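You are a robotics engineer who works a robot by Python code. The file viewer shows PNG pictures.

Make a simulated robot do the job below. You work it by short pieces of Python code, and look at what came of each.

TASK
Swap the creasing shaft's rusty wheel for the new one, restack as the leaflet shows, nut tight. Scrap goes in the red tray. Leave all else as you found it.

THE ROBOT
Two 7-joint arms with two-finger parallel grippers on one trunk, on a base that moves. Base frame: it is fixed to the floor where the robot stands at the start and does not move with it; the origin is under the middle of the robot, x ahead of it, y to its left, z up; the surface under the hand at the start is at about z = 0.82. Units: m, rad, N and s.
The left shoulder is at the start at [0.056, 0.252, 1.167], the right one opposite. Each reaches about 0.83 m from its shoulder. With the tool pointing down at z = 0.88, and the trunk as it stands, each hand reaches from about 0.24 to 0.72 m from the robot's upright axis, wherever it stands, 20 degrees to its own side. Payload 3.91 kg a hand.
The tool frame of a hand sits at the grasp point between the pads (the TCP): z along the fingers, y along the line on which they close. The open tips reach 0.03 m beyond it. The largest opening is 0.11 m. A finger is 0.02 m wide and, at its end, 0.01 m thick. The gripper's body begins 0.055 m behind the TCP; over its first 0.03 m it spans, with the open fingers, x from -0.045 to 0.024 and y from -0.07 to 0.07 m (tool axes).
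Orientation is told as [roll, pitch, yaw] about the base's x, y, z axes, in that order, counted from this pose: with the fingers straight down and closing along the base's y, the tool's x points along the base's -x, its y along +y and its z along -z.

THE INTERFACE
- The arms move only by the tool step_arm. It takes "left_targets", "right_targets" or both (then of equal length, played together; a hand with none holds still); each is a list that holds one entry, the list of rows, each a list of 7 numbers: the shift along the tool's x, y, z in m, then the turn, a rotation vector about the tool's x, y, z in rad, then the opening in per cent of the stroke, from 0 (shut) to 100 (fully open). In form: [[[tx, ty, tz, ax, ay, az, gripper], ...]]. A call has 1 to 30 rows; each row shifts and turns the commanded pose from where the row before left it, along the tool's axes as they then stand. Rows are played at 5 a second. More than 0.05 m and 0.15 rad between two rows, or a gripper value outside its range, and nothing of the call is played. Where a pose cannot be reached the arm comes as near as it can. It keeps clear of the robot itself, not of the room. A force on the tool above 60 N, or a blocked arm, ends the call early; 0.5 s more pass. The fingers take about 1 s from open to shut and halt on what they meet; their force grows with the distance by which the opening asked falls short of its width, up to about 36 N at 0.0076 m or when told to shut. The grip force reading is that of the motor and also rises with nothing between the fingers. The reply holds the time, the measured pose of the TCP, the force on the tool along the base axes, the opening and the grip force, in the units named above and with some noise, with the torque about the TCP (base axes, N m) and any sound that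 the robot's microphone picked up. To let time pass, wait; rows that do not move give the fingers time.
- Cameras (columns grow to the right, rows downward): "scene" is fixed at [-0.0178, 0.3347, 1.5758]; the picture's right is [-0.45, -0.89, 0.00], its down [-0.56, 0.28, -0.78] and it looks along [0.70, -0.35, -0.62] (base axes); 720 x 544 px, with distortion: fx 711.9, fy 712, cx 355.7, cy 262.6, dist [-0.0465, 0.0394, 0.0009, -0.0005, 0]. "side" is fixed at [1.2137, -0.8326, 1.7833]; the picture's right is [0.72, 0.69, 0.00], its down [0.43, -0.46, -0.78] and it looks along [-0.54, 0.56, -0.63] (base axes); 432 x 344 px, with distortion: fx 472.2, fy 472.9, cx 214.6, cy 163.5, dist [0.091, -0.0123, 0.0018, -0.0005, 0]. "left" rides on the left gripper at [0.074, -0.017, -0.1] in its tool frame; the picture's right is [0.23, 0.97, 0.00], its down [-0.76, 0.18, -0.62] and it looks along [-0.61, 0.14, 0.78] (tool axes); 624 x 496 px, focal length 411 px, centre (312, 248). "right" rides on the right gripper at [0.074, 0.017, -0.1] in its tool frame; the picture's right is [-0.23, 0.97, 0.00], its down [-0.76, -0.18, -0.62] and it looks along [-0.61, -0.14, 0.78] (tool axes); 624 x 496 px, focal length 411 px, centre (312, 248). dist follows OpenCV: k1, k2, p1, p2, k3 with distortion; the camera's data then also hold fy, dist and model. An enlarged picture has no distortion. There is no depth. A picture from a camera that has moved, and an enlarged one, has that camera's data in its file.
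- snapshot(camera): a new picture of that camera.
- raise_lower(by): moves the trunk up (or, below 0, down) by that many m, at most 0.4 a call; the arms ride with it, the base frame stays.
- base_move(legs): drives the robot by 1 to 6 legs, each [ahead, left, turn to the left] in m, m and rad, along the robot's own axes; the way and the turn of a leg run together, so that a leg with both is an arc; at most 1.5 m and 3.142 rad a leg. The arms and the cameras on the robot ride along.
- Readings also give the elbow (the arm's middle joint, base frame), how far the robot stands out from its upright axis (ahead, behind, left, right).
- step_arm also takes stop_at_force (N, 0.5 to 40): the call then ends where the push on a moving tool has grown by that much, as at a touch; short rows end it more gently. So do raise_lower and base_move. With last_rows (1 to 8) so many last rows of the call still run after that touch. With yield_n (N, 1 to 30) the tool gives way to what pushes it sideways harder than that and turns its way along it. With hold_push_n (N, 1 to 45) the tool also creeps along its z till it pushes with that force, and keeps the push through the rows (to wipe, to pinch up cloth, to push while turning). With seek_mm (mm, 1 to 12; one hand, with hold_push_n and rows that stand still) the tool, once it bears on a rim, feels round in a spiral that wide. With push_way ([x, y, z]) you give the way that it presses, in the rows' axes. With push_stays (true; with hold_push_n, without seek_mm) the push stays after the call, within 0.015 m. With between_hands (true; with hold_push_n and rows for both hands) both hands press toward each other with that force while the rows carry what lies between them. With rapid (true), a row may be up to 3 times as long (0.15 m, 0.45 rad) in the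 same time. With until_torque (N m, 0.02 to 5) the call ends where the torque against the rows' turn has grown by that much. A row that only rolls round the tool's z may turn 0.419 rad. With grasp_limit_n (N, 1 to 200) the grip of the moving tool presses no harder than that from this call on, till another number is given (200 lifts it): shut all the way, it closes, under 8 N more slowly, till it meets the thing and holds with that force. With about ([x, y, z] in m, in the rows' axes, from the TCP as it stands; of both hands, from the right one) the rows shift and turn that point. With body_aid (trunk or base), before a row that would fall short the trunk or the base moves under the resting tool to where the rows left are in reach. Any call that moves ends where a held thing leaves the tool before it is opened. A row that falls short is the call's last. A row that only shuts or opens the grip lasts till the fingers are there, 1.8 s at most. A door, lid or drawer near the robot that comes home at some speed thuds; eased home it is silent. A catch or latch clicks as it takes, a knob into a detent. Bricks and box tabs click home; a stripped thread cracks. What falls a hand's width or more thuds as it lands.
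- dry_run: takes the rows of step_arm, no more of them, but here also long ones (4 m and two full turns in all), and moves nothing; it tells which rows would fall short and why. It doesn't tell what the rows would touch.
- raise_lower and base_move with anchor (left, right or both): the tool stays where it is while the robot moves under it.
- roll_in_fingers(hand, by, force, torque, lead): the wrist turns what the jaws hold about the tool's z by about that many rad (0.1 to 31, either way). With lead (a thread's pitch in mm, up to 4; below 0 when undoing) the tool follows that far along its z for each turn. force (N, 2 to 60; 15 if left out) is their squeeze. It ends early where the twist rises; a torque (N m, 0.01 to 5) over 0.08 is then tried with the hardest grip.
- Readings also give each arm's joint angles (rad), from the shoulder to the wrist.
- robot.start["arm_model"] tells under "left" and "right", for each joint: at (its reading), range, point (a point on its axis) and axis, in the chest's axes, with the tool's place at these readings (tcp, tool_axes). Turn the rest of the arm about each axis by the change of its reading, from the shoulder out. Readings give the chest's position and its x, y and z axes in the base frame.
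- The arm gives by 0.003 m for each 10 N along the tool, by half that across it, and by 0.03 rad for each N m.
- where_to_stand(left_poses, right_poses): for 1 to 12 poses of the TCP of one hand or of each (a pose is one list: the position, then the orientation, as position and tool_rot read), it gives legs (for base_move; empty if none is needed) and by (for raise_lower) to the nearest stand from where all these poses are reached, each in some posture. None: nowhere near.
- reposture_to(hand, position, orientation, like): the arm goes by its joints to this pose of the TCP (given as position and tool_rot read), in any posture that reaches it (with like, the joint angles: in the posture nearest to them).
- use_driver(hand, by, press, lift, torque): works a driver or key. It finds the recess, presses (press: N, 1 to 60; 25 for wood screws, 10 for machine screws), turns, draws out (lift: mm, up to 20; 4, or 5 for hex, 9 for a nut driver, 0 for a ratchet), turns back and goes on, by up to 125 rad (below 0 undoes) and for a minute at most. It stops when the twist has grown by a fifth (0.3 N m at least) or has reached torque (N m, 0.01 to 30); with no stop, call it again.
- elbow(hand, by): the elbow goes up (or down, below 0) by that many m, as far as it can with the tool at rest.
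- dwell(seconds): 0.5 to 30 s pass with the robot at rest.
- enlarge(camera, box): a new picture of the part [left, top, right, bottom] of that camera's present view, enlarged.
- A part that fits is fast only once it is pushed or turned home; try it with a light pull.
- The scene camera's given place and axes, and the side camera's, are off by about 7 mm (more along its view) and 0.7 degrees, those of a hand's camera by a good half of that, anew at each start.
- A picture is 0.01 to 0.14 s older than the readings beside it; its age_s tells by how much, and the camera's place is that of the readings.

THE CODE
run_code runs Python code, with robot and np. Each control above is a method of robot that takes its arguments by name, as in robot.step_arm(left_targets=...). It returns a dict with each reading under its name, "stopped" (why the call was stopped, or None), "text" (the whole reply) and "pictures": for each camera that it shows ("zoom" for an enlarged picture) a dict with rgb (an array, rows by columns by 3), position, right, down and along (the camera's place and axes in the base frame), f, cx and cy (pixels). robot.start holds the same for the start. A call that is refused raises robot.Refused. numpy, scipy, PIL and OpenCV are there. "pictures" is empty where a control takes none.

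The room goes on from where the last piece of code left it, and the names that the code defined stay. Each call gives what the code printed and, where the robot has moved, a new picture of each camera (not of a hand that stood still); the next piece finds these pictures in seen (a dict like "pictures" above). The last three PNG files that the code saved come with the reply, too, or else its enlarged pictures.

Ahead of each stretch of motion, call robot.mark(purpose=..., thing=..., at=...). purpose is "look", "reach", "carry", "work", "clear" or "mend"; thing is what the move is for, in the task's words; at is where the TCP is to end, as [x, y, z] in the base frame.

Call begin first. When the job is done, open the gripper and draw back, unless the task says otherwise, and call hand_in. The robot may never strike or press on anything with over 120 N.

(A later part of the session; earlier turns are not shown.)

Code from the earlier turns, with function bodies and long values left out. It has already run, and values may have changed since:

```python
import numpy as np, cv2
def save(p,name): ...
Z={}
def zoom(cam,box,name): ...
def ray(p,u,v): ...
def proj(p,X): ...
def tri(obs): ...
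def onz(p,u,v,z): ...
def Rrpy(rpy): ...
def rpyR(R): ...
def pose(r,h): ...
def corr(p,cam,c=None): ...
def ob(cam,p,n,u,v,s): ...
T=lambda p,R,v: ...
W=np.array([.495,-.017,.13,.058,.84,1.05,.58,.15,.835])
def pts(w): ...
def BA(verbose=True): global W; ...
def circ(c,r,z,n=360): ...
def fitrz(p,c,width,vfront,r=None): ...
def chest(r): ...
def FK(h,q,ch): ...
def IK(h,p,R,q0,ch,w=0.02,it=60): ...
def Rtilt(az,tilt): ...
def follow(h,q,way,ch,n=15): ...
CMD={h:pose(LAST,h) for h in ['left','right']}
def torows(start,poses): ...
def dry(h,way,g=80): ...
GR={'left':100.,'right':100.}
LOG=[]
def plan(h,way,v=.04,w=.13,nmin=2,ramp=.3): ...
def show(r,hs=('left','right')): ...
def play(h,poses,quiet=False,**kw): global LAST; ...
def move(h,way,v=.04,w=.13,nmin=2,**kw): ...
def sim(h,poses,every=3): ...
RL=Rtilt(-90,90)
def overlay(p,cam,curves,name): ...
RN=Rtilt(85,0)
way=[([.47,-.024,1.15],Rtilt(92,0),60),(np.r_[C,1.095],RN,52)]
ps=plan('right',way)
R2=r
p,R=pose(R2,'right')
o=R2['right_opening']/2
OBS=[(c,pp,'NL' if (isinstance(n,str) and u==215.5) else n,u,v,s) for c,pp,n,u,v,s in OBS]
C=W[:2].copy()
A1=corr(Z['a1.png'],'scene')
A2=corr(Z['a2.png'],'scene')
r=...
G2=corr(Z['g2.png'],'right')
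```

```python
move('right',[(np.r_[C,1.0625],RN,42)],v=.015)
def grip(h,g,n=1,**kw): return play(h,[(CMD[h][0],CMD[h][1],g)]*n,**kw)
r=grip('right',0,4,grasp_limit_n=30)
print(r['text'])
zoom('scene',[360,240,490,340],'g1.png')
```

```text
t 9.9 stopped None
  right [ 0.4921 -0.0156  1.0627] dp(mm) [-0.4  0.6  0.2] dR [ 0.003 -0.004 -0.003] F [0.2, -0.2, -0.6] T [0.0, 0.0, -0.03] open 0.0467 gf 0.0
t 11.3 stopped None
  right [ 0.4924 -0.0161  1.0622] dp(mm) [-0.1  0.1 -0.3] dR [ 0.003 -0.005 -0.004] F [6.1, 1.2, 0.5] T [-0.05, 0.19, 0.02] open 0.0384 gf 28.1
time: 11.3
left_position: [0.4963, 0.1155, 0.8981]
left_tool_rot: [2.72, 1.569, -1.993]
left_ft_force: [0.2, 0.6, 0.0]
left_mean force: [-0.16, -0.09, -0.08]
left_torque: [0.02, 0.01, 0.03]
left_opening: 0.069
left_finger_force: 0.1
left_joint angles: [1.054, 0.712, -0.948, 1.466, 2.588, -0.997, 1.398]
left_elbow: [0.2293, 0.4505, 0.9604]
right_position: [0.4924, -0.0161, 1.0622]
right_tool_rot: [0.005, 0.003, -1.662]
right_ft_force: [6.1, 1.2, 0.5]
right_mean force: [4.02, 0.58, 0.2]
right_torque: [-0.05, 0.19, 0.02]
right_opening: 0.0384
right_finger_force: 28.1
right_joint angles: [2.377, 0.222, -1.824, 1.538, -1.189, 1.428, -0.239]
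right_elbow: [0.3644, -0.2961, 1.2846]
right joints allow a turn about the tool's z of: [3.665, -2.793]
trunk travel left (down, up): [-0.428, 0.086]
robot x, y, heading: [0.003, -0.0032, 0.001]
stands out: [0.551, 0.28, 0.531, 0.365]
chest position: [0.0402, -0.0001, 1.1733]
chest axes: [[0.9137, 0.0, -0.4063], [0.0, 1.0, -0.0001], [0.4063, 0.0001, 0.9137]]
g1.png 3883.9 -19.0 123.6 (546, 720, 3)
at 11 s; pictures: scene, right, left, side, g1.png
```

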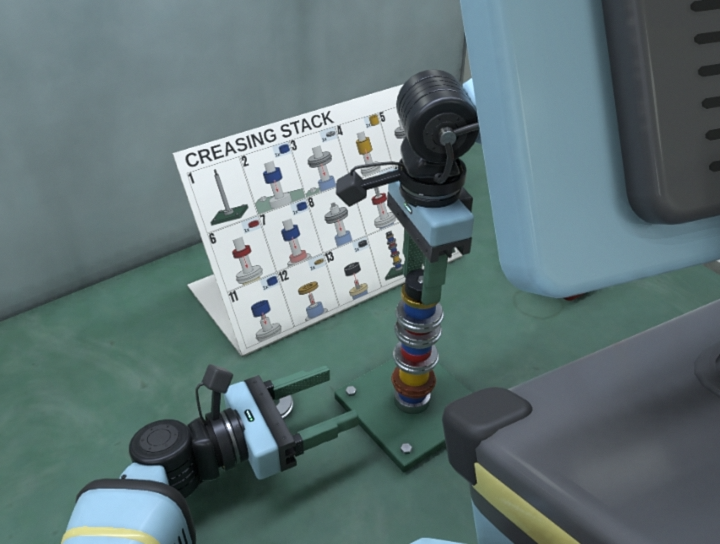

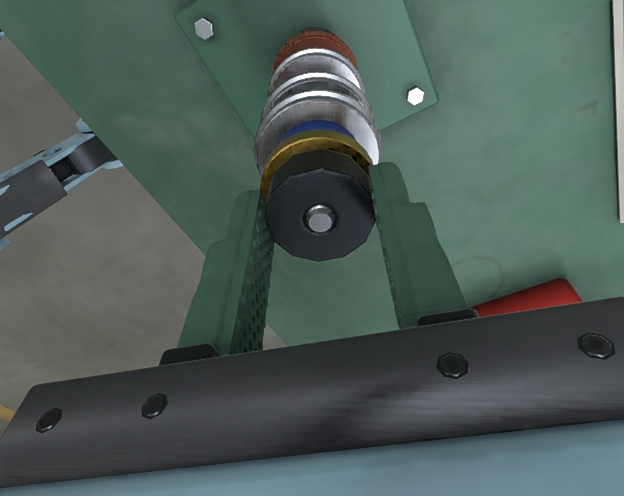

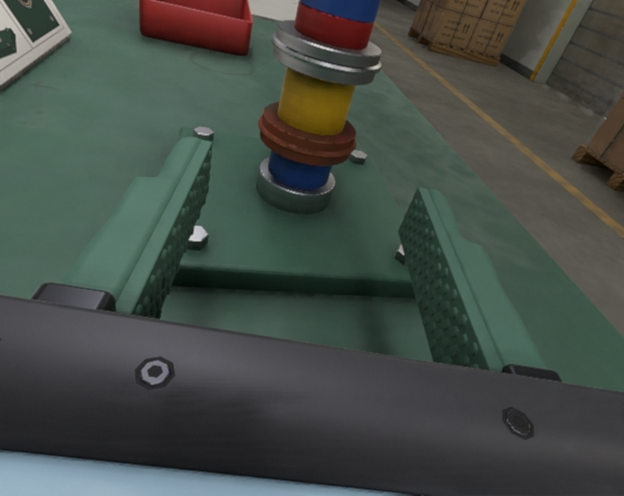

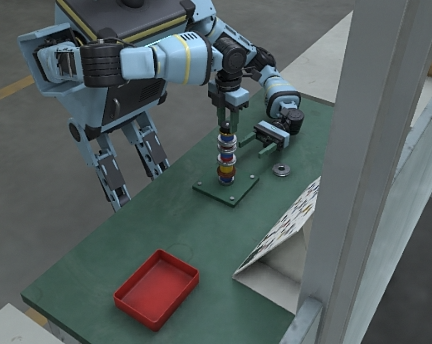

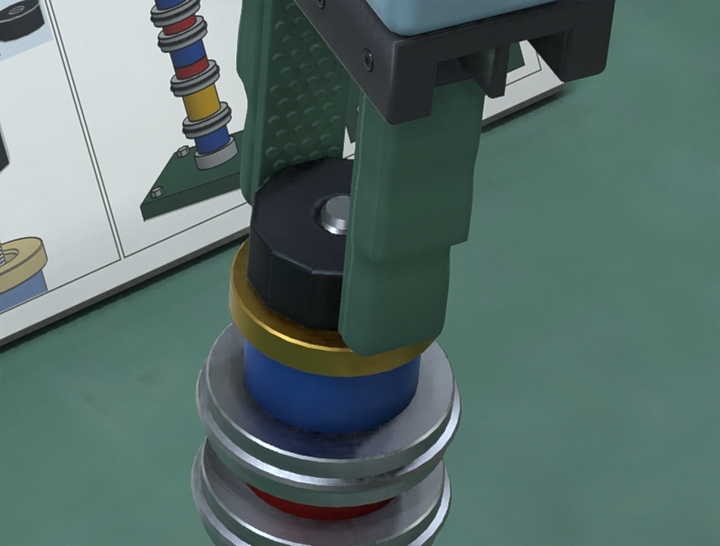

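```python
CR=C+np.array([.001,0.0001])
robot.mark(purpose='work',thing='nut',at=[float(CR[0]),float(CR[1]),1.08])
play('right',[(np.r_[CR,1.0625],RN,0)])
r=robot.roll_in_fingers(hand='right',by=-12.57,force=25,torque=2.5,lead=-1.5);LAST=r;print(r['text'])
zoom('scene',[360,240,490,340],'g3.png')
```

```text
t 11.7 stopped None
  right [ 0.4925 -0.0161  1.0622] dp(mm) [-1.   0.  -0.3] dR [ 0.003 -0.005 -0.004] F [3.2, 0.1, -0.1] T [0.0, 0.01, 0.0] open 0.0384 gf 28.4
time: 71.7
left_position: [0.4957, 0.1154, 0.8984]
left_tool_rot: [-3.11, 1.569, -1.537]
left_ft_force: [-0.3, 0.7, 0.2]
left_mean force: [-0.01, 0.04, -0.21]
left_torque: [0.0, -0.02, 0.02]
left_opening: 0.069
left_finger_force: 0.0
left_joint angles: [1.054, 0.712, -0.948, 1.466, 2.588, -0.997, 1.4]
left_elbow: [0.2293, 0.4505, 0.9604]
right_position: [0.4932, -0.017, 1.0656]
right_tool_rot: [0.008, 0.004, -1.657]
right_ft_force: [-0.1, -0.1, 1.2]
right_mean force: [0.11, -0.01, -0.04]
right_torque: [0.03, -0.01, -0.01]
right_opening: 0.0583
right_finger_force: 0.0
right_joint angles: [2.068, 0.237, -1.405, 1.536, -1.506, 1.751, -0.175]
right_elbow: [0.3858, -0.3004, 1.1957]
trunk travel left (down, up): [-0.426, 0.088]
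robot x, y, heading: [0.003, -0.0032, 0.001]
stands out: [0.551, 0.28, 0.531, 0.367]
chest position: [0.0378, -0.0009, 1.1719]
chest axes: [[0.9139, 0.0, -0.4059], [0.0, 1.0, 0.0], [0.4059, 0.0, 0.9139]]
fingers rolled: -12.566
strokes: 6
g3.png 3883.9 -19.0 123.6 (546, 720, 3)
at 72 s; pictures: scene, right, left, side, g3.png
```

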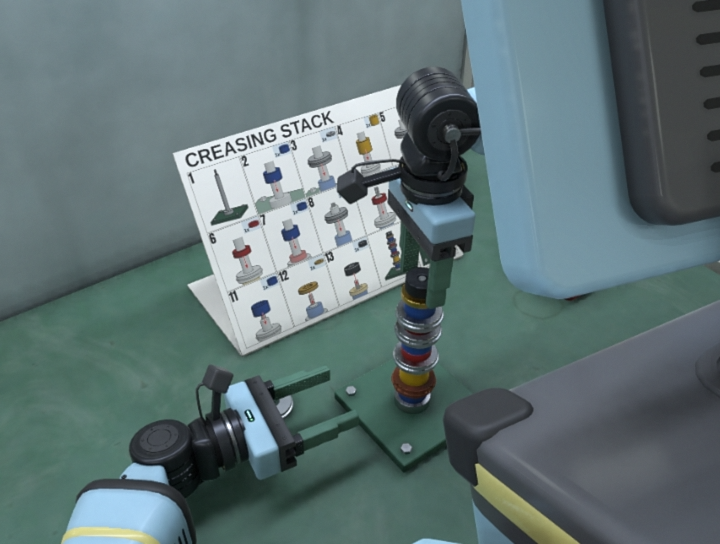

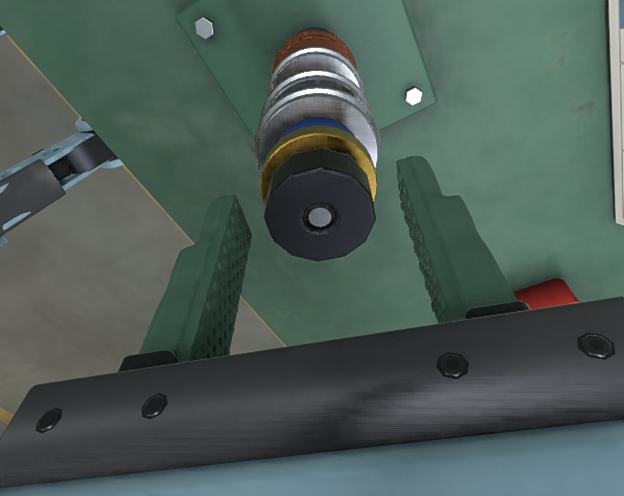

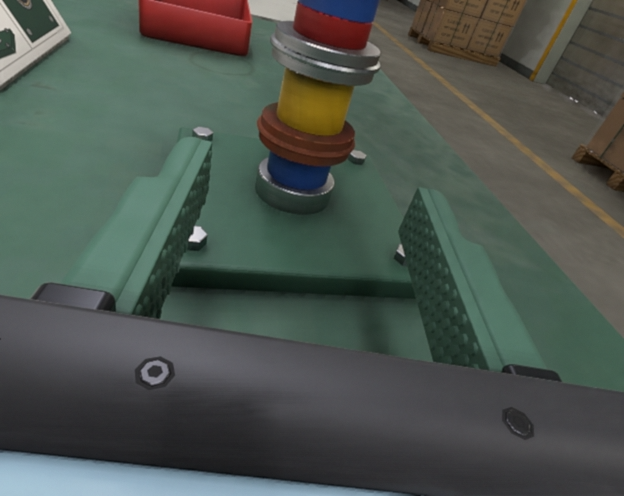

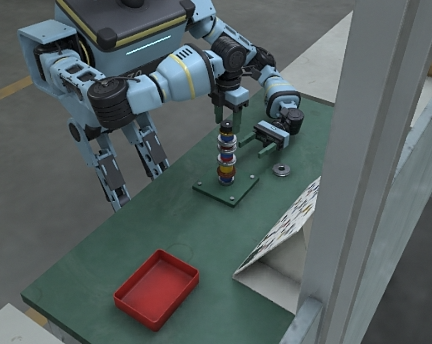

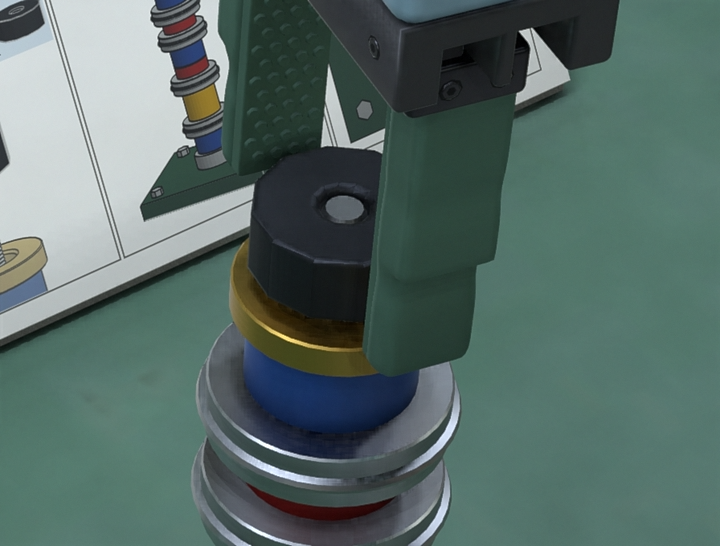

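```python
import time
t0=time.time()
r=robot.roll_in_fingers(hand='right',by=-31,force=15,lead=-1.5);LAST=r;print(r['text']);print(time.time()-t0)
zoom('scene',[360,240,490,340],'g3.png')
```

```text
time: 134.3
left_position: [0.4957, 0.1154, 0.8984]
left_tool_rot: [-3.122, 1.571, -1.553]
left_ft_force: [-0.3, -0.6, 0.5]
left_mean force: [-0.13, 0.14, -0.01]
left_torque: [-0.01, 0.0, -0.02]
left_opening: 0.069
left_finger_force: 0.0
left_joint angles: [1.058, 0.714, -0.948, 1.471, 2.588, -0.993, 1.401]
left_elbow: [0.2316, 0.4522, 0.9565]
right_position: [0.4931, -0.0168, 1.0682]
right_tool_rot: [0.006, -0.015, 0.787]
right_ft_force: [0.3, 0.0, -0.1]
right_mean force: [0.06, -0.07, -0.15]
right_torque: [0.0, 0.02, 0.0]
right_opening: 0.0584
right_finger_force: 0.0
right_joint angles: [2.072, 0.243, -1.395, 1.539, -1.499, 1.752, -2.618]
right_elbow: [0.3842, -0.3034, 1.1953]
trunk travel left (down, up): [-0.426, 0.088]
robot x, y, heading: [0.003, -0.0032, 0.001]
stands out: [0.551, 0.28, 0.532, 0.369]
chest position: [0.0383, 0.0, 1.1719]
chest axes: [[0.9131, 0.0, -0.4077], [0.0, 1.0, 0.0], [0.4077, 0.0, 0.9131]]
fingers rolled: -15.01
strokes: 6
60.4484384059906
g3.png 3883.9 -19.0 123.6 (546, 720, 3)
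at 134 s; pictures: scene, right, side, g3.png
```

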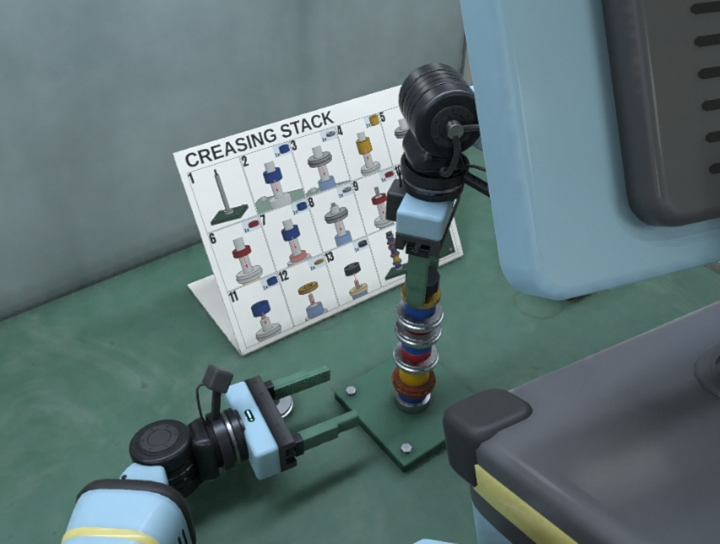

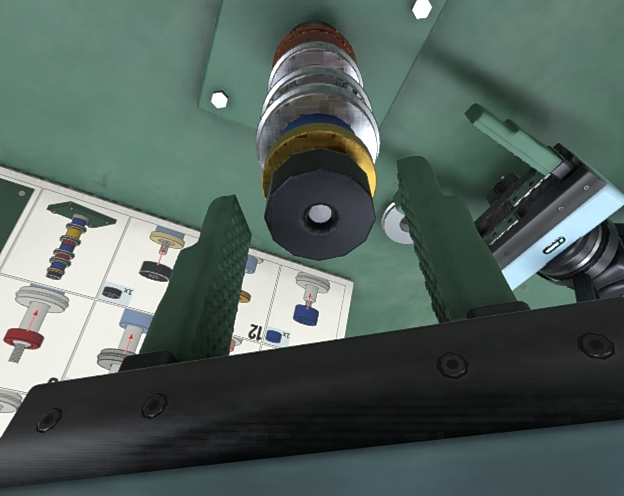

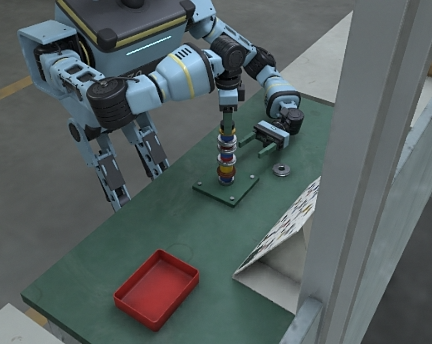

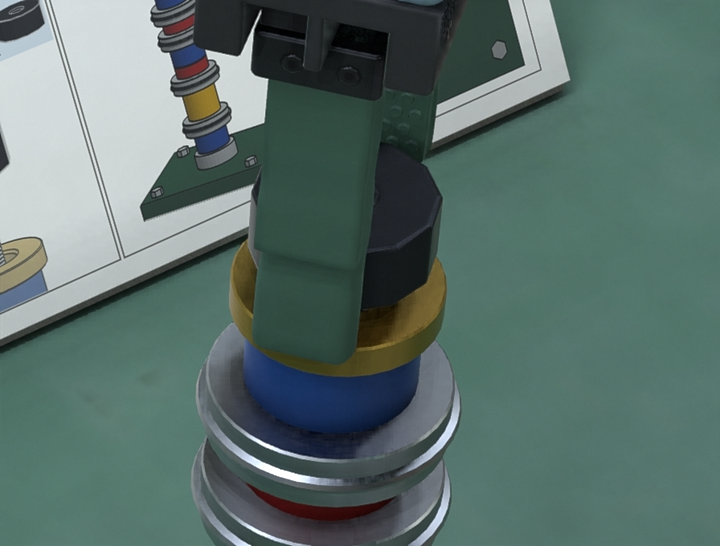

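```python
ROLL=-12.566-15.01
r=robot.roll_in_fingers(hand='right',by=-31,force=15,lead=-1.5);LAST=r;print(r['text']);ROLL+=r.get('fingers rolled',0)
zoom('scene',[360,240,490,340],'g3.png')
```

```text
time: 201.5
left_position: [0.4957, 0.1153, 0.8984]
left_tool_rot: [3.136, 1.569, -1.577]
left_ft_force: [-0.2, -0.8, 0.2]
left_mean force: [-0.09, -0.03, 0.18]
left_torque: [-0.01, 0.01, 0.0]
left_opening: 0.069
left_finger_force: 0.0
left_joint angles: [1.058, 0.714, -0.948, 1.47, 2.588, -0.995, 1.401]
left_elbow: [0.2316, 0.4522, 0.9565]
right_position: [0.4927, -0.0173, 1.0712]
right_tool_rot: [-0.004, 0.003, 2.812]
right_ft_force: [-0.1, -0.5, 0.3]
right_mean force: [0.01, -0.03, -0.17]
right_torque: [0.02, -0.02, 0.0]
right_opening: 0.0591
right_finger_force: 0.1
right_joint angles: [2.159, 0.243, -1.501, 1.525, -1.415, 1.681, 1.628]
right_elbow: [0.3821, -0.3052, 1.2215]
trunk travel left (down, up): [-0.425, 0.089]
robot x, y, heading: [0.003, -0.0032, 0.001]
stands out: [0.583, 0.28, 0.532, 0.365]
chest position: [0.0382, 0.0, 1.172]
chest axes: [[0.9132, 0.0, -0.4075], [0.0, 1.0, 0.0], [0.4075, 0.0, 0.9132]]
fingers rolled: -8.779
strokes: 7
g3.png 3883.9 -19.0 123.6 (546, 720, 3)
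at 202 s; pictures: scene, right, side, g3.png
```

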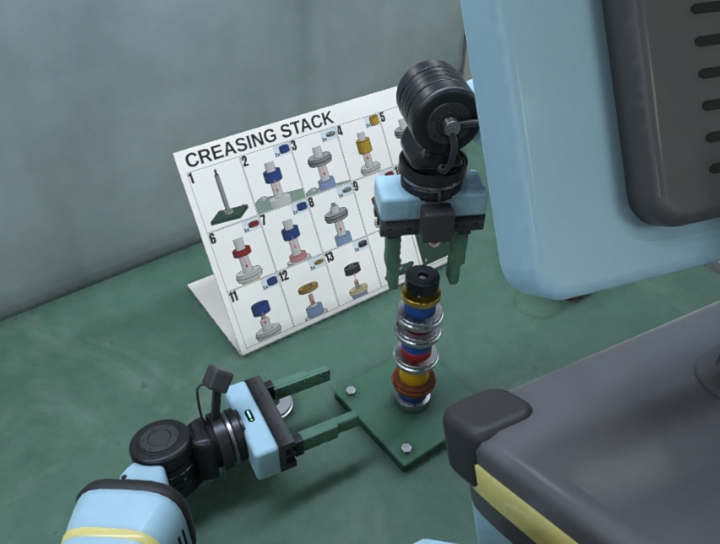

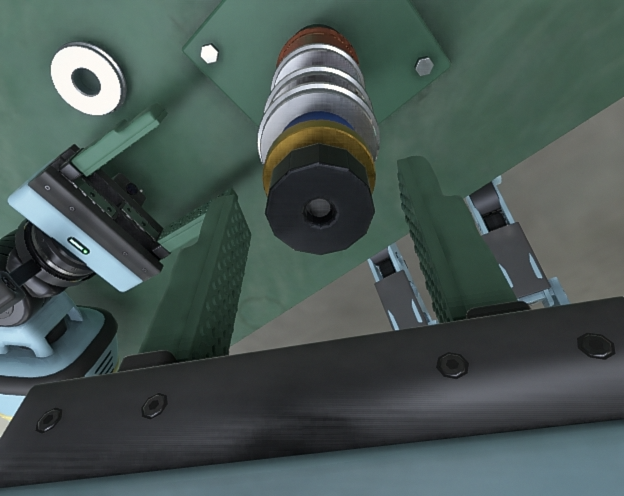

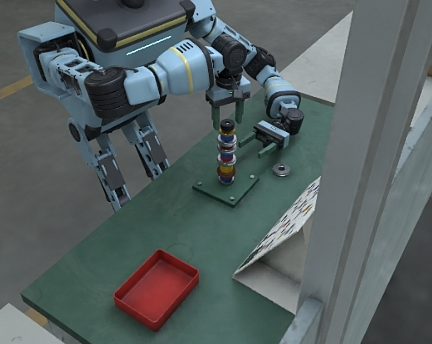

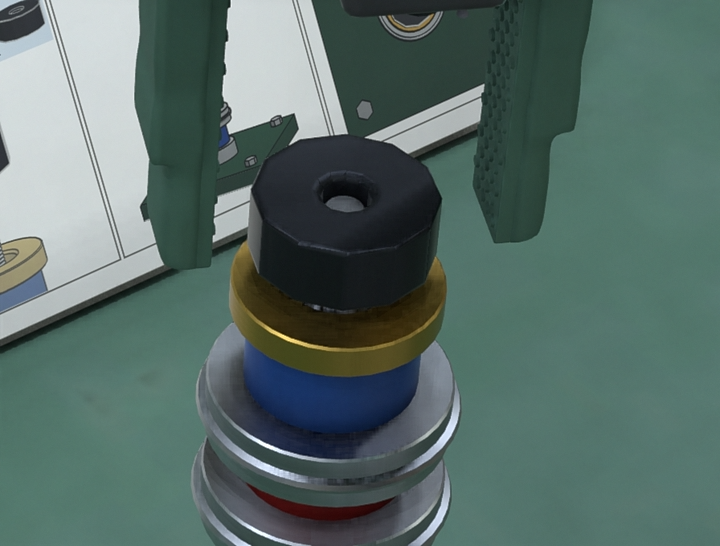

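```python
print([k for k in r.keys()], ROLL)
R3=LAST
zoom('scene',[360,260,480,350],'h1.png')
zoom('right',[230,100,410,270],'h2.png')
zoom('side',[195,105,267,162],'h3.png')
```

```text
['stopped', 'text', 'time', 'left_position', 'left_tool_rot', 'left_ft_force', 'left_mean force', 'left_torque', 'left_opening', 'left_finger_force', 'left_joint angles', 'left_elbow', 'right_position', 'right_tool_rot', 'right_ft_force', 'right_mean force', 'right_torque', 'right_opening', 'right_finger_force', 'right_joint angles', 'right_elbow', 'trunk travel left (down, up)', 'robot x, y, heading', 'stands out', 'chest position', 'chest axes', 'fingers rolled', 'strokes', 'pictures'] -36.355000000000004
h1.png 4261.1 -25.9 18.9 (546, 720, 3)
h2.png 1198.3 288.7 431.8 (496, 624, 3)
h3.png 2833.5 117.6 350.9 (343, 432, 3)
at 202 s; pictures: h1.png, h2.png, h3.png
```

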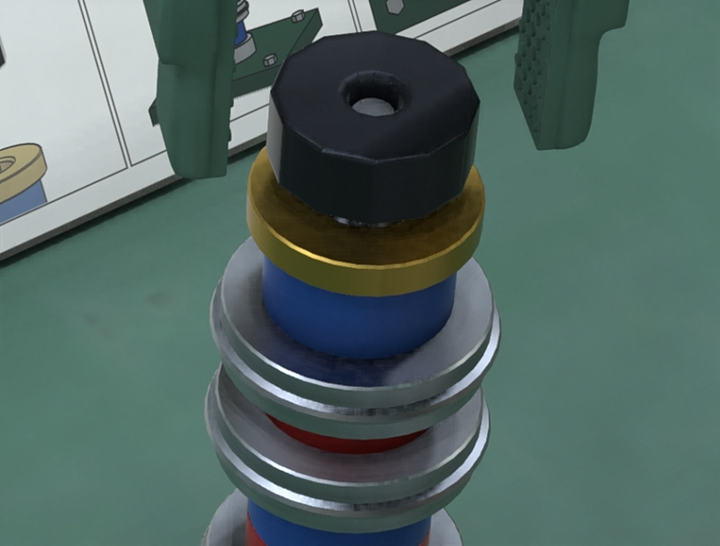

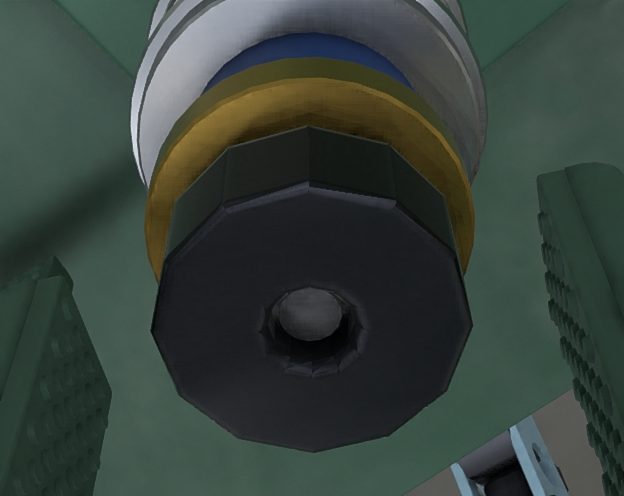

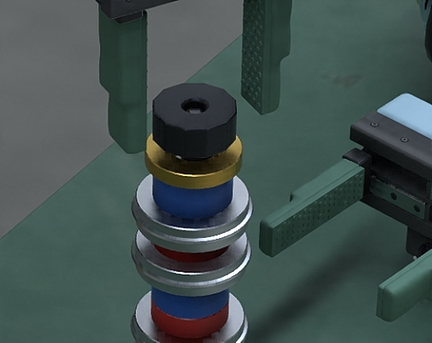

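```python
H2=corr(Z['h2.png'],'right');Xs=[]
for uv in [(308,183),(396,203),(457,257),(472,327),(448,390),(388,436),(313,452),(238,437),(179,395),(151,331),(163,260),(223,205)]:
    Xs.append(onz(H2,*uv,1.0500))
Xs=np.array(Xs);c=Xs.mean(0);d=Xs[:,:2]-c[:2]
print(c,(np.degrees(np.arctan2(d[:,1],d[:,0]))%30).round(1),np.linalg.norm(d,axis=1))
ca=np.degrees(np.angle(np.exp(12j*np.arctan2(d[:,1],d[:,0])).mean())/12)
p,R=pose(LAST,'right');az0=np.degrees(np.arctan2(R[1,0],R[0,0]));print('corner',ca,'az',az0)
az=ca+15+30*np.round((az0-ca-15)/30);print(az)
CMD['right']=(p,R);GR['right']=53
robot.mark(purpose='work',thing='nut',at=[float(CR[0]),float(CR[1]),1.09])
move('right',[(np.r_[CR,1.0682],Rtilt(az,0),42)],v=.01,w=.1)
r=grip('right',0,4,grasp_limit_n=25)
r=move('right',[(np.r_[CR,1.076],Rtilt(az,0),0)],v=.003,stop_at_force=6)
zoom('scene',[360,240,490,340],'g3.png')
```

```text
[ 0.4919 -0.0159  1.05  ] [29.5 28.9 28.5 28.7 29.9 29.2 29.1 28.9 29.1 29.  29.1 29.1] [0.0196 0.0195 0.0197 0.0197 0.0198 0.0197 0.0196 0.0195 0.0197 0.0197 0.02   0.0197]
corner -0.9117841694092141 az -18.88426800921253
-15.911784169409215
t 202.5 stopped None
  right [ 0.4931 -0.0147  1.0672] dp(mm) [-0.4  1.4 -1. ] dR [ 0.004 -0.005  0.003] F [0.3, 0.8, -0.1] T [0.03, -0.03, 0.01] open 0.0463 gf 0.1
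t 203.9 stopped None
  right [ 0.4929 -0.0152  1.0671] dp(mm) [-0.6  0.9 -1.1] dR [ 0.003 -0.003  0.001] F [-0.4, 0.4, -0.7] T [-0.04, -0.02, 0.01] open 0.0385 gf 21.9
t 205.3 stopped None
  right [ 0.4935 -0.0164  1.0744] dp(mm) [-0.  -0.3 -1.6] dR [-0.    -0.001  0.   ] F [-2.2, -2.5, -1.7] T [-0.04, 0.08, 0.03] open 0.0385 gf 21.4
g3.png 3883.9 -19.0 123.6 (546, 720, 3)
at 205 s; pictures: scene, right, left, side, g3.png
```

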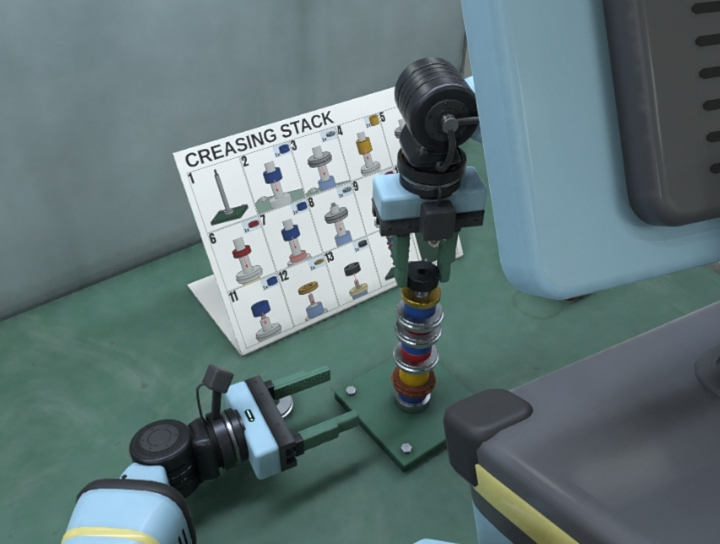

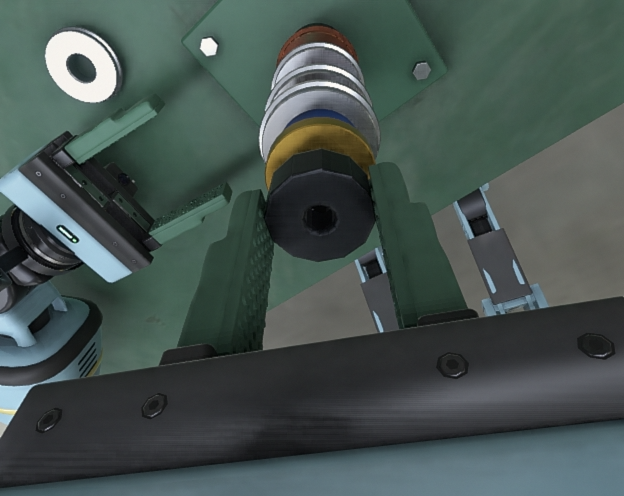

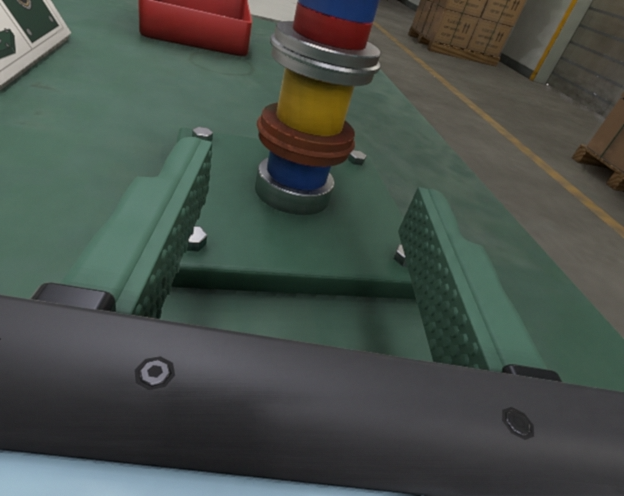

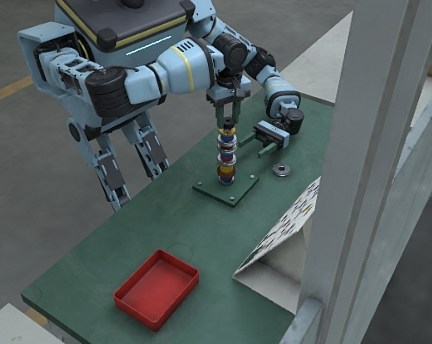

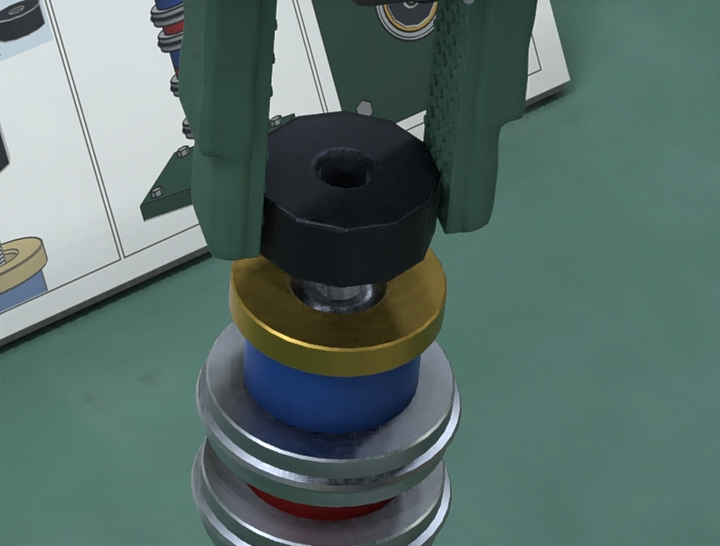

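```python
NUT=np.array([.475,-.18]);RN2=Rtilt(70,0)
robot.mark(purpose='carry',thing='nut',at=[.475,-.18,.854])
Ra=CMD['right'][1]
way=[(np.r_[CR,1.097],Ra,0),([.488,-.075,1.108],Rtilt(8,0),0),([.478,-.165,1.0],Rtilt(50,0),0),(np.r_[NUT,.868],RN2,0)]
ps=plan('right',way);sim('right',ps,2)
print(robot.dry_run(right_targets=[torows(CMD['right'],ps)])['text'])
r=play('right',ps)
r=move('right',[(np.r_[NUT,.850],RN2,0)],v=.003,stop_at_force=3)
```

```text
0 [ 0.494 -0.016  1.083] q [ 2.17  0.23 -1.49  1.51 -1.4   1.7   1.57] e0.000 elb [ 0.38 -0.3   1.23] wr [ 0.49 -0.02  1.27] tipz 1.053 tip-shaft 0.013
2 [ 0.492 -0.034  1.105] q [ 2.2   0.28 -1.46  1.53 -1.37  1.74  1.43] e0.000 elb [ 0.38 -0.31  1.24] wr [ 0.49 -0.03  1.29] tipz 1.075 tip-shaft 0.011
4 [ 0.489 -0.07   1.108] q [ 2.2   0.38 -1.44  1.61 -1.37  1.76  1.16] e0.000 elb [ 0.37 -0.35  1.23] wr [ 0.49 -0.07  1.3 ] tipz 1.078 tip-shaft 0.043
6 [ 0.485 -0.105  1.095] q [ 2.16  0.48 -1.43  1.69 -1.39  1.77  0.89] e0.000 elb [ 0.36 -0.38  1.22] wr [ 0.48 -0.11  1.29] tipz 1.065 tip-shaft 0.076
8 [ 0.481 -0.14   1.056] q [ 2.08  0.59 -1.44  1.79 -1.46  1.73  0.6 ] e0.000 elb [ 0.35 -0.41  1.19] wr [ 0.48 -0.14  1.25] tipz 1.026 tip-shaft 0.110
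10 [ 0.478 -0.165  1.001] q [ 1.98  0.67 -1.48  1.86 -1.55  1.66  0.32] e0.000 elb [ 0.33 -0.44  1.16] wr [ 0.48 -0.16  1.19] tipz 0.971 tip-shaft 0.135
12 [ 0.476 -0.177  0.927] q [ 1.86  0.71 -1.54  1.87 -1.69  1.54  0.07] e0.000 elb [ 0.33 -0.45  1.13] wr [ 0.48 -0.18  1.12] tipz 0.897 tip-shaft 0.149
14 [ 0.475 -0.18   0.874] q [ 1.78  0.71 -1.59  1.84 -1.77  1.46 -0.06] e0.000 elb [ 0.32 -0.45  1.1 ] wr [ 0.48 -0.18  1.06] tipz 0.844 tip-shaft 0.153
15 [ 0.475 -0.18   0.868] q [ 1.77  0.7  -1.6   1.83 -1.78  1.45 -0.08] e0.000 elb [ 0.32 -0.44  1.1 ] wr [ 0.47 -0.18  1.06] tipz 0.838 tip-shaft 0.153
every row is in reach
t 208.8 stopped None
  right [ 0.4752 -0.1783  0.8663] dp(mm) [ 0.2  1.7 -1.7] dR [ 0.001 -0.    -0.001] F [0.4, -0.2, -2.2] T [0.02, 0.0, 0.01] open 0.0385 gf 21.4
time: 211.2
left_position: [0.4957, 0.1154, 0.8984]
left_tool_rot: [3.046, 1.569, -1.667]
left_ft_force: [1.1, -0.4, 1.2]
left_torque: [-0.01, 0.0, -0.01]
left_opening: 0.069
left_finger_force: 0.0
left_joint angles: [1.059, 0.716, -0.948, 1.475, 2.588, -0.991, 1.405]
left_elbow: [0.229, 0.4529, 0.9582]
right_position: [0.4747, -0.1799, 0.8524]
right_tool_rot: [0.0, 0.001, -1.922]
right_ft_force: [0.1, -1.2, -0.1]
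right_torque: [0.04, 0.05, -0.01]
right_opening: 0.0385
right_finger_force: 20.9
right_joint angles: [1.749, 0.698, -1.618, 1.819, -1.803, 1.421, -0.079]
right_elbow: [0.322, -0.4418, 1.0952]
right joints allow a turn about the tool's z of: [3.142, -2.967]
trunk travel left (down, up): [-0.424, 0.09]
robot x, y, heading: [0.003, -0.0032, 0.001]
stands out: [0.551, 0.28, 0.532, 0.509]
chest position: [0.0384, 0.0008, 1.1692]
chest axes: [[0.9122, 0.0, -0.4097], [0.0, 1.0, 0.0], [0.4097, 0.0, 0.9122]]
stopped in row 9 (right hand): the force on the tool changed by as much as was asked; the commanded pose now lies on the row's line, as far along as the tool got
at 211 s; pictures: scene, right, left, side
```

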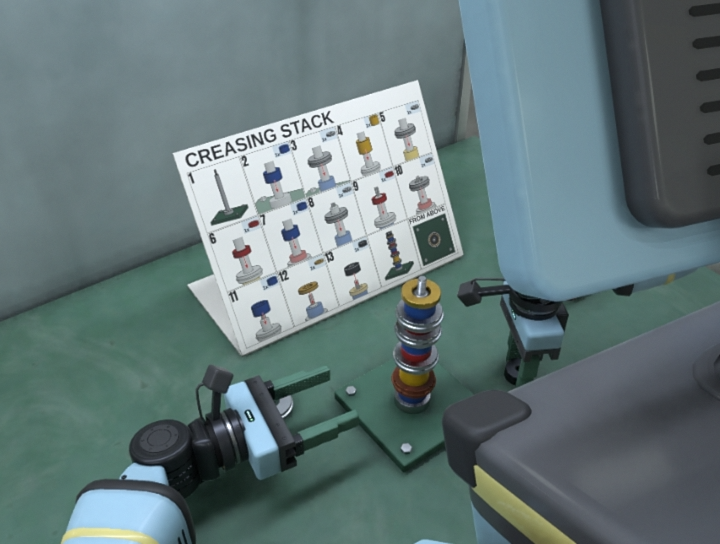

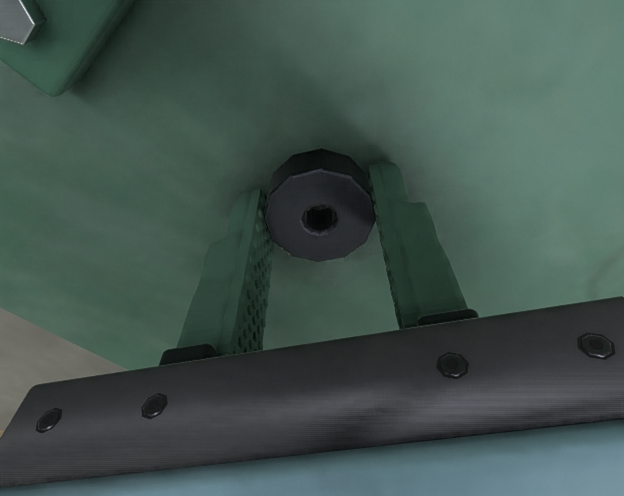

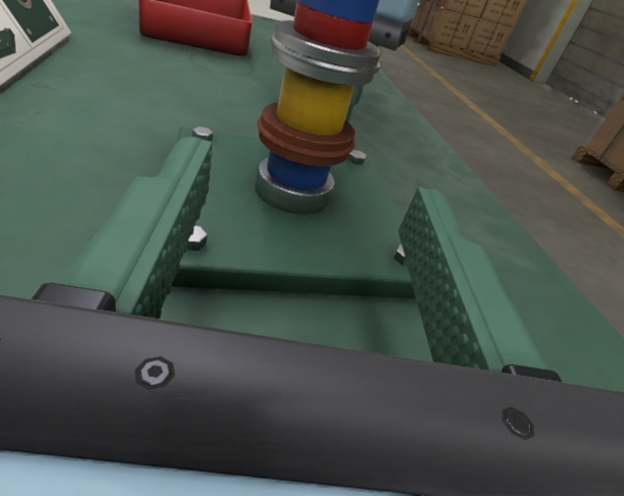

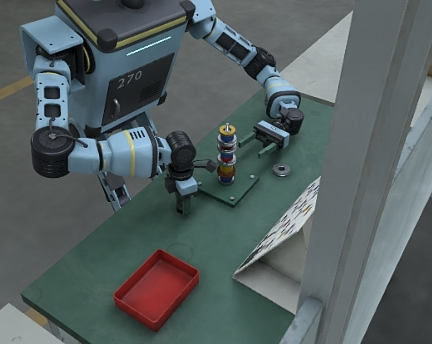

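```python
import re
def play(h,poses,quiet=False,**kw):
    global LAST
    for i in range(0,len(poses),30):
        ps=poses[i:i+30]
        r=robot.step_arm(**{h+'_targets':[torows(CMD[h],ps)]},**kw);LAST=r;LOG.append(r['text'])
        if r['stopped']:
            m=re.search(r'row (\d+)',r['text'][r['text'].find('stopped'):]);pm,Rm=pose(r,h)
            if m and "row's line" in r['text']:
                k=int(m.group(1))-1;allp=[CMD[h]+(GR[h],)]+list(ps)
                a,b=np.array(allp[k][0]),np.array(allp[k+1][0]);d=b-a
                CMD[h]=(a+d*((pm-a)@d)/max(d@d,1e-12),allp[k+1][1]);GR[h]=allp[k+1][2]
            else: CMD[h]=(pm,Rm)
            print(r['text'][r['text'].find('stopped'):]);show(r,(h,));return r
        CMD[h]=(np.array(ps[-1][0]),ps[-1][1]);GR[h]=ps[-1][2]
    extra=[l for l in r['text'].split('\n') if not re.match(r'(time|left|right|trunk|robot|stands|chest|at )',l)]
    if extra: print('!!',extra)
    if not quiet: show(r,(h,))
    return r
CMD['right']=(np.r_[NUT,.8524],RN2);GR['right']=0
robot.mark(purpose='clear',thing='nut',at=[.475,-.18,.89])
grip('right',50,2)
RW=Rtilt(65,60);hW=np.array([np.cos(np.radians(65)),np.sin(np.radians(65))])
SB=np.r_[C-.13*hW,.91]
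robot.mark(purpose='reach',thing='rusty wheel',at=[float(v) for v in SB])
way=[(np.r_[NUT,.885],RN2,55),([.455,-.16,.915],Rtilt(67,30),65),(SB,RW,70)]
ps=plan('right',way);sim('right',ps,2)
print(robot.dry_run(right_targets=[torows(CMD['right'],ps)])['text'])
r=play('right',ps);print(r['right_joint angles'],r['right_elbow'])
zoom('scene',[380,255,470,325],'i1.png')
```

```text
t 211.9 stopped None
  right [ 0.4746 -0.1799  0.8523] dp(mm) [-0.4  0.1 -0.1] dR [ 0.001 -0.    -0.002] F [-1.1, 0.0, -0.3] T [-0.01, -0.02, 0.01] open 0.0552 gf 0.0
0 [ 0.475 -0.18   0.859] q [ 1.76  0.7  -1.61  1.83 -1.79  1.43 -0.08] e0.000 elb [ 0.32 -0.44  1.1 ] wr [ 0.47 -0.18  1.05] tipz 0.829 tip-shaft 0.150
2 [ 0.472 -0.177  0.9  ] q [ 1.81  0.76 -1.55  1.91 -1.73  1.43 -0.06] e0.000 elb [ 0.31 -0.46  1.11] wr [ 0.47 -0.19  1.09] tipz 0.869 tip-shaft 0.146
4 [ 0.462 -0.167  0.912] q [ 1.73  0.89 -1.47  2.03 -1.75  1.21 -0.05] e0.000 elb [ 0.28 -0.49  1.1 ] wr [ 0.44 -0.23  1.09] tipz 0.881 tip-shaft 0.133
6 [ 0.452 -0.157  0.915] q [ 1.62  1.01 -1.42  2.12 -1.79  0.94 -0.07] e0.000 elb [ 0.25 -0.52  1.09] wr [ 0.41 -0.25  1.07] tipz 0.885 tip-shaft 0.123
8 [ 0.444 -0.144  0.914] q [ 1.49  1.09 -1.4   2.18 -1.84  0.62 -0.1 ] e0.000 elb [ 0.22 -0.53  1.08] wr [ 0.38 -0.27  1.04] tipz 0.886 tip-shaft 0.115
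10 [ 0.438 -0.135  0.911] q [ 1.39  1.11 -1.4   2.18 -1.88  0.4  -0.14] e0.000 elb [ 0.2  -0.54  1.07] wr [ 0.37 -0.28  1.01] tipz 0.886 tip-shaft 0.111
11 [ 0.438 -0.134  0.91 ] q [ 1.38  1.11 -1.4   2.18 -1.88  0.37 -0.15] e0.000 elb [ 0.2  -0.54  1.07] wr [ 0.37 -0.28  1.01] tipz 0.886 tip-shaft 0.110
every row is in reach
t 214.9 stopped None
  right [ 0.4403 -0.1337  0.9096] dp(mm) [ 2.7  0.3 -0.4] dR [ 0.    -0.002  0.001] F [0.5, 0.9, 0.4] T [0.01, 0.02, 0.03] open 0.0771 gf 0.2
[1.372, 1.105, -1.395, 2.175, -1.885, 0.37, -0.148] [0.2048, -0.5354, 1.063]
i1.png 5553.8 -181.2 59.3 (546, 720, 3)
at 215 s; pictures: scene, right, left, side, i1.png
```

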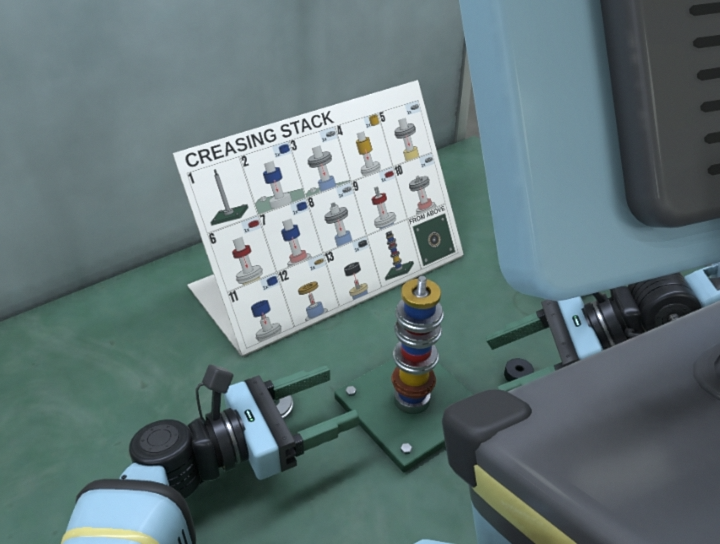

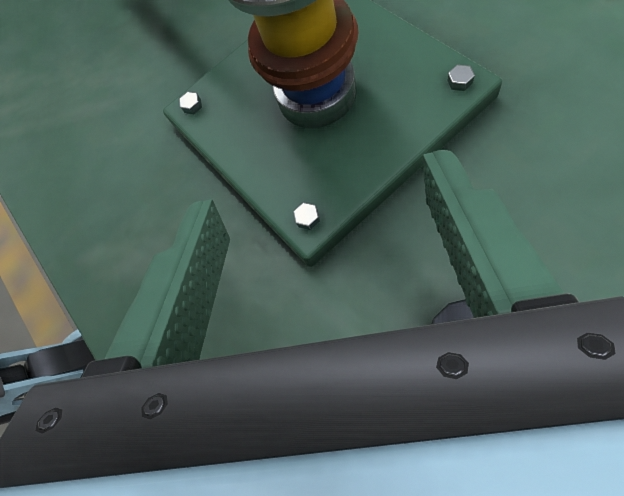

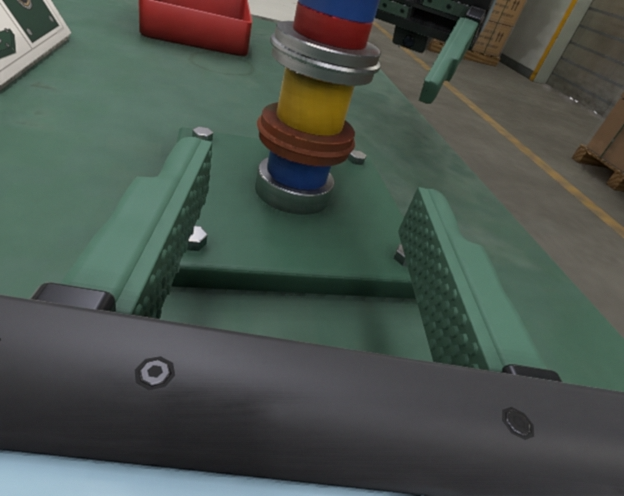

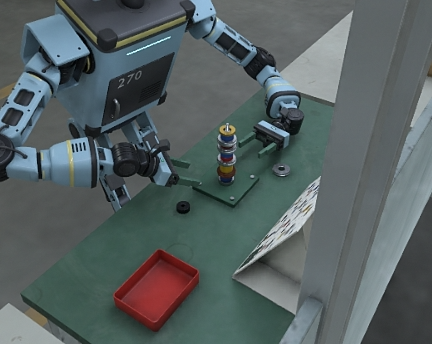

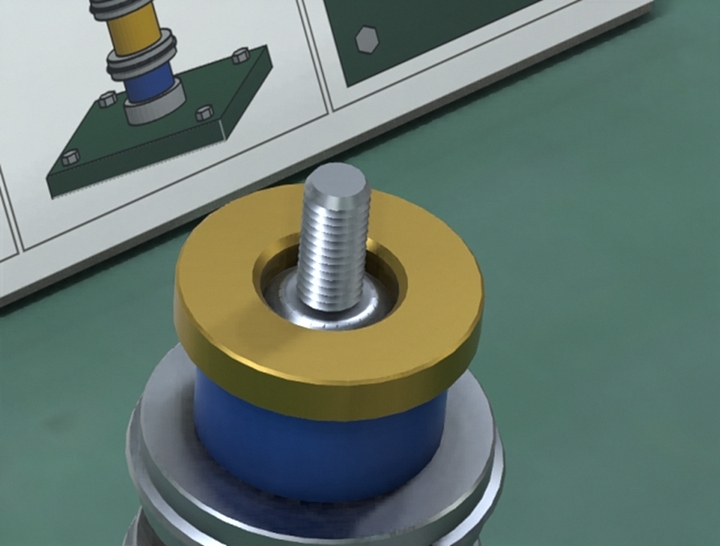

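```python
zoom('right',[150,0,520,280],'i2.png')
pr_=seen['right']
ob('right',pr_,'NL',190,101.5,1);ob('right',pr_,'NR',305.5,214,1);ob('right',pr_,'FR',461,73.5,1)
ob('left',seen['left'],'FR',202.3,131.3,1);ob('left',seen['left'],'NR',357.3,154.5,1)
BA(False);C=W[:2].copy()
robot.mark(purpose='reach',thing='yellow spacer under the stack',at=[float(C[0]),float(C[1]),.90])
r=move('left',[(np.r_[C,.900],RL,60)],v=.025)
r=grip('left',60,2);print(r['left_joint angles'],r['left_elbow'])
zoom('scene',[330,330,470,436],'i3.png')
zoom('side',[190,140,280,212],'i4.png')
```

```text
i2.png 692.6 273.2 418.2 (496, 624, 3)
{'scene': array([ 0.0006,  0.0097,  0.0014, -0.0036,  0.0082, -0.0017]), 'side': array([ 0.0008, -0.0005,  0.0014,  0.0016,  0.0045,  0.0017]), 'left': array([ 0.0006, -0.0007,  0.0052,  0.0049, -0.002 , -0.0001]), 'right': array([-0.0016, -0.0035, -0.0076, -0.0016, -0.0058,  0.0045])}
W [ 0.4926 -0.0163  0.1663  0.0578  0.8415  1.0458  0.5768  0.1504  0.8336] 
sd [0.0003 0.0003 0.0024 0.0001 0.0004 0.0005 0.0008 0.0005 0.0009] cost 37.06055080430951
t 217.0 stopped None
  left [ 0.4929 -0.0164  0.8989] dp(mm) [ 0.3 -0.1 -1.1] dR [-0.004 -0.001  0.   ] F [0.7, -0.4, -0.2] T [0.02, -0.02, 0.03] open 0.0673 gf 0.0
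t 217.5 stopped None
  left [ 0.493  -0.016   0.8989] dp(mm) [ 0.4  0.3 -1.1] dR [-0.003 -0.001 -0.001] F [-0.3, 0.1, 0.4] T [0.04, 0.02, 0.01] open 0.0673 gf 0.0
[1.087, 0.454, -0.995, 1.47, 2.382, -0.789, 1.531] [0.2607, 0.3757, 0.931]
i3.png 3650.1 131.8 -345.6 (546, 720, 3)
i4.png 2255.3 118.7 112.1 (343, 432, 3)
at 218 s; pictures: scene, left, side, i2.png, i3.png, i4.png
```

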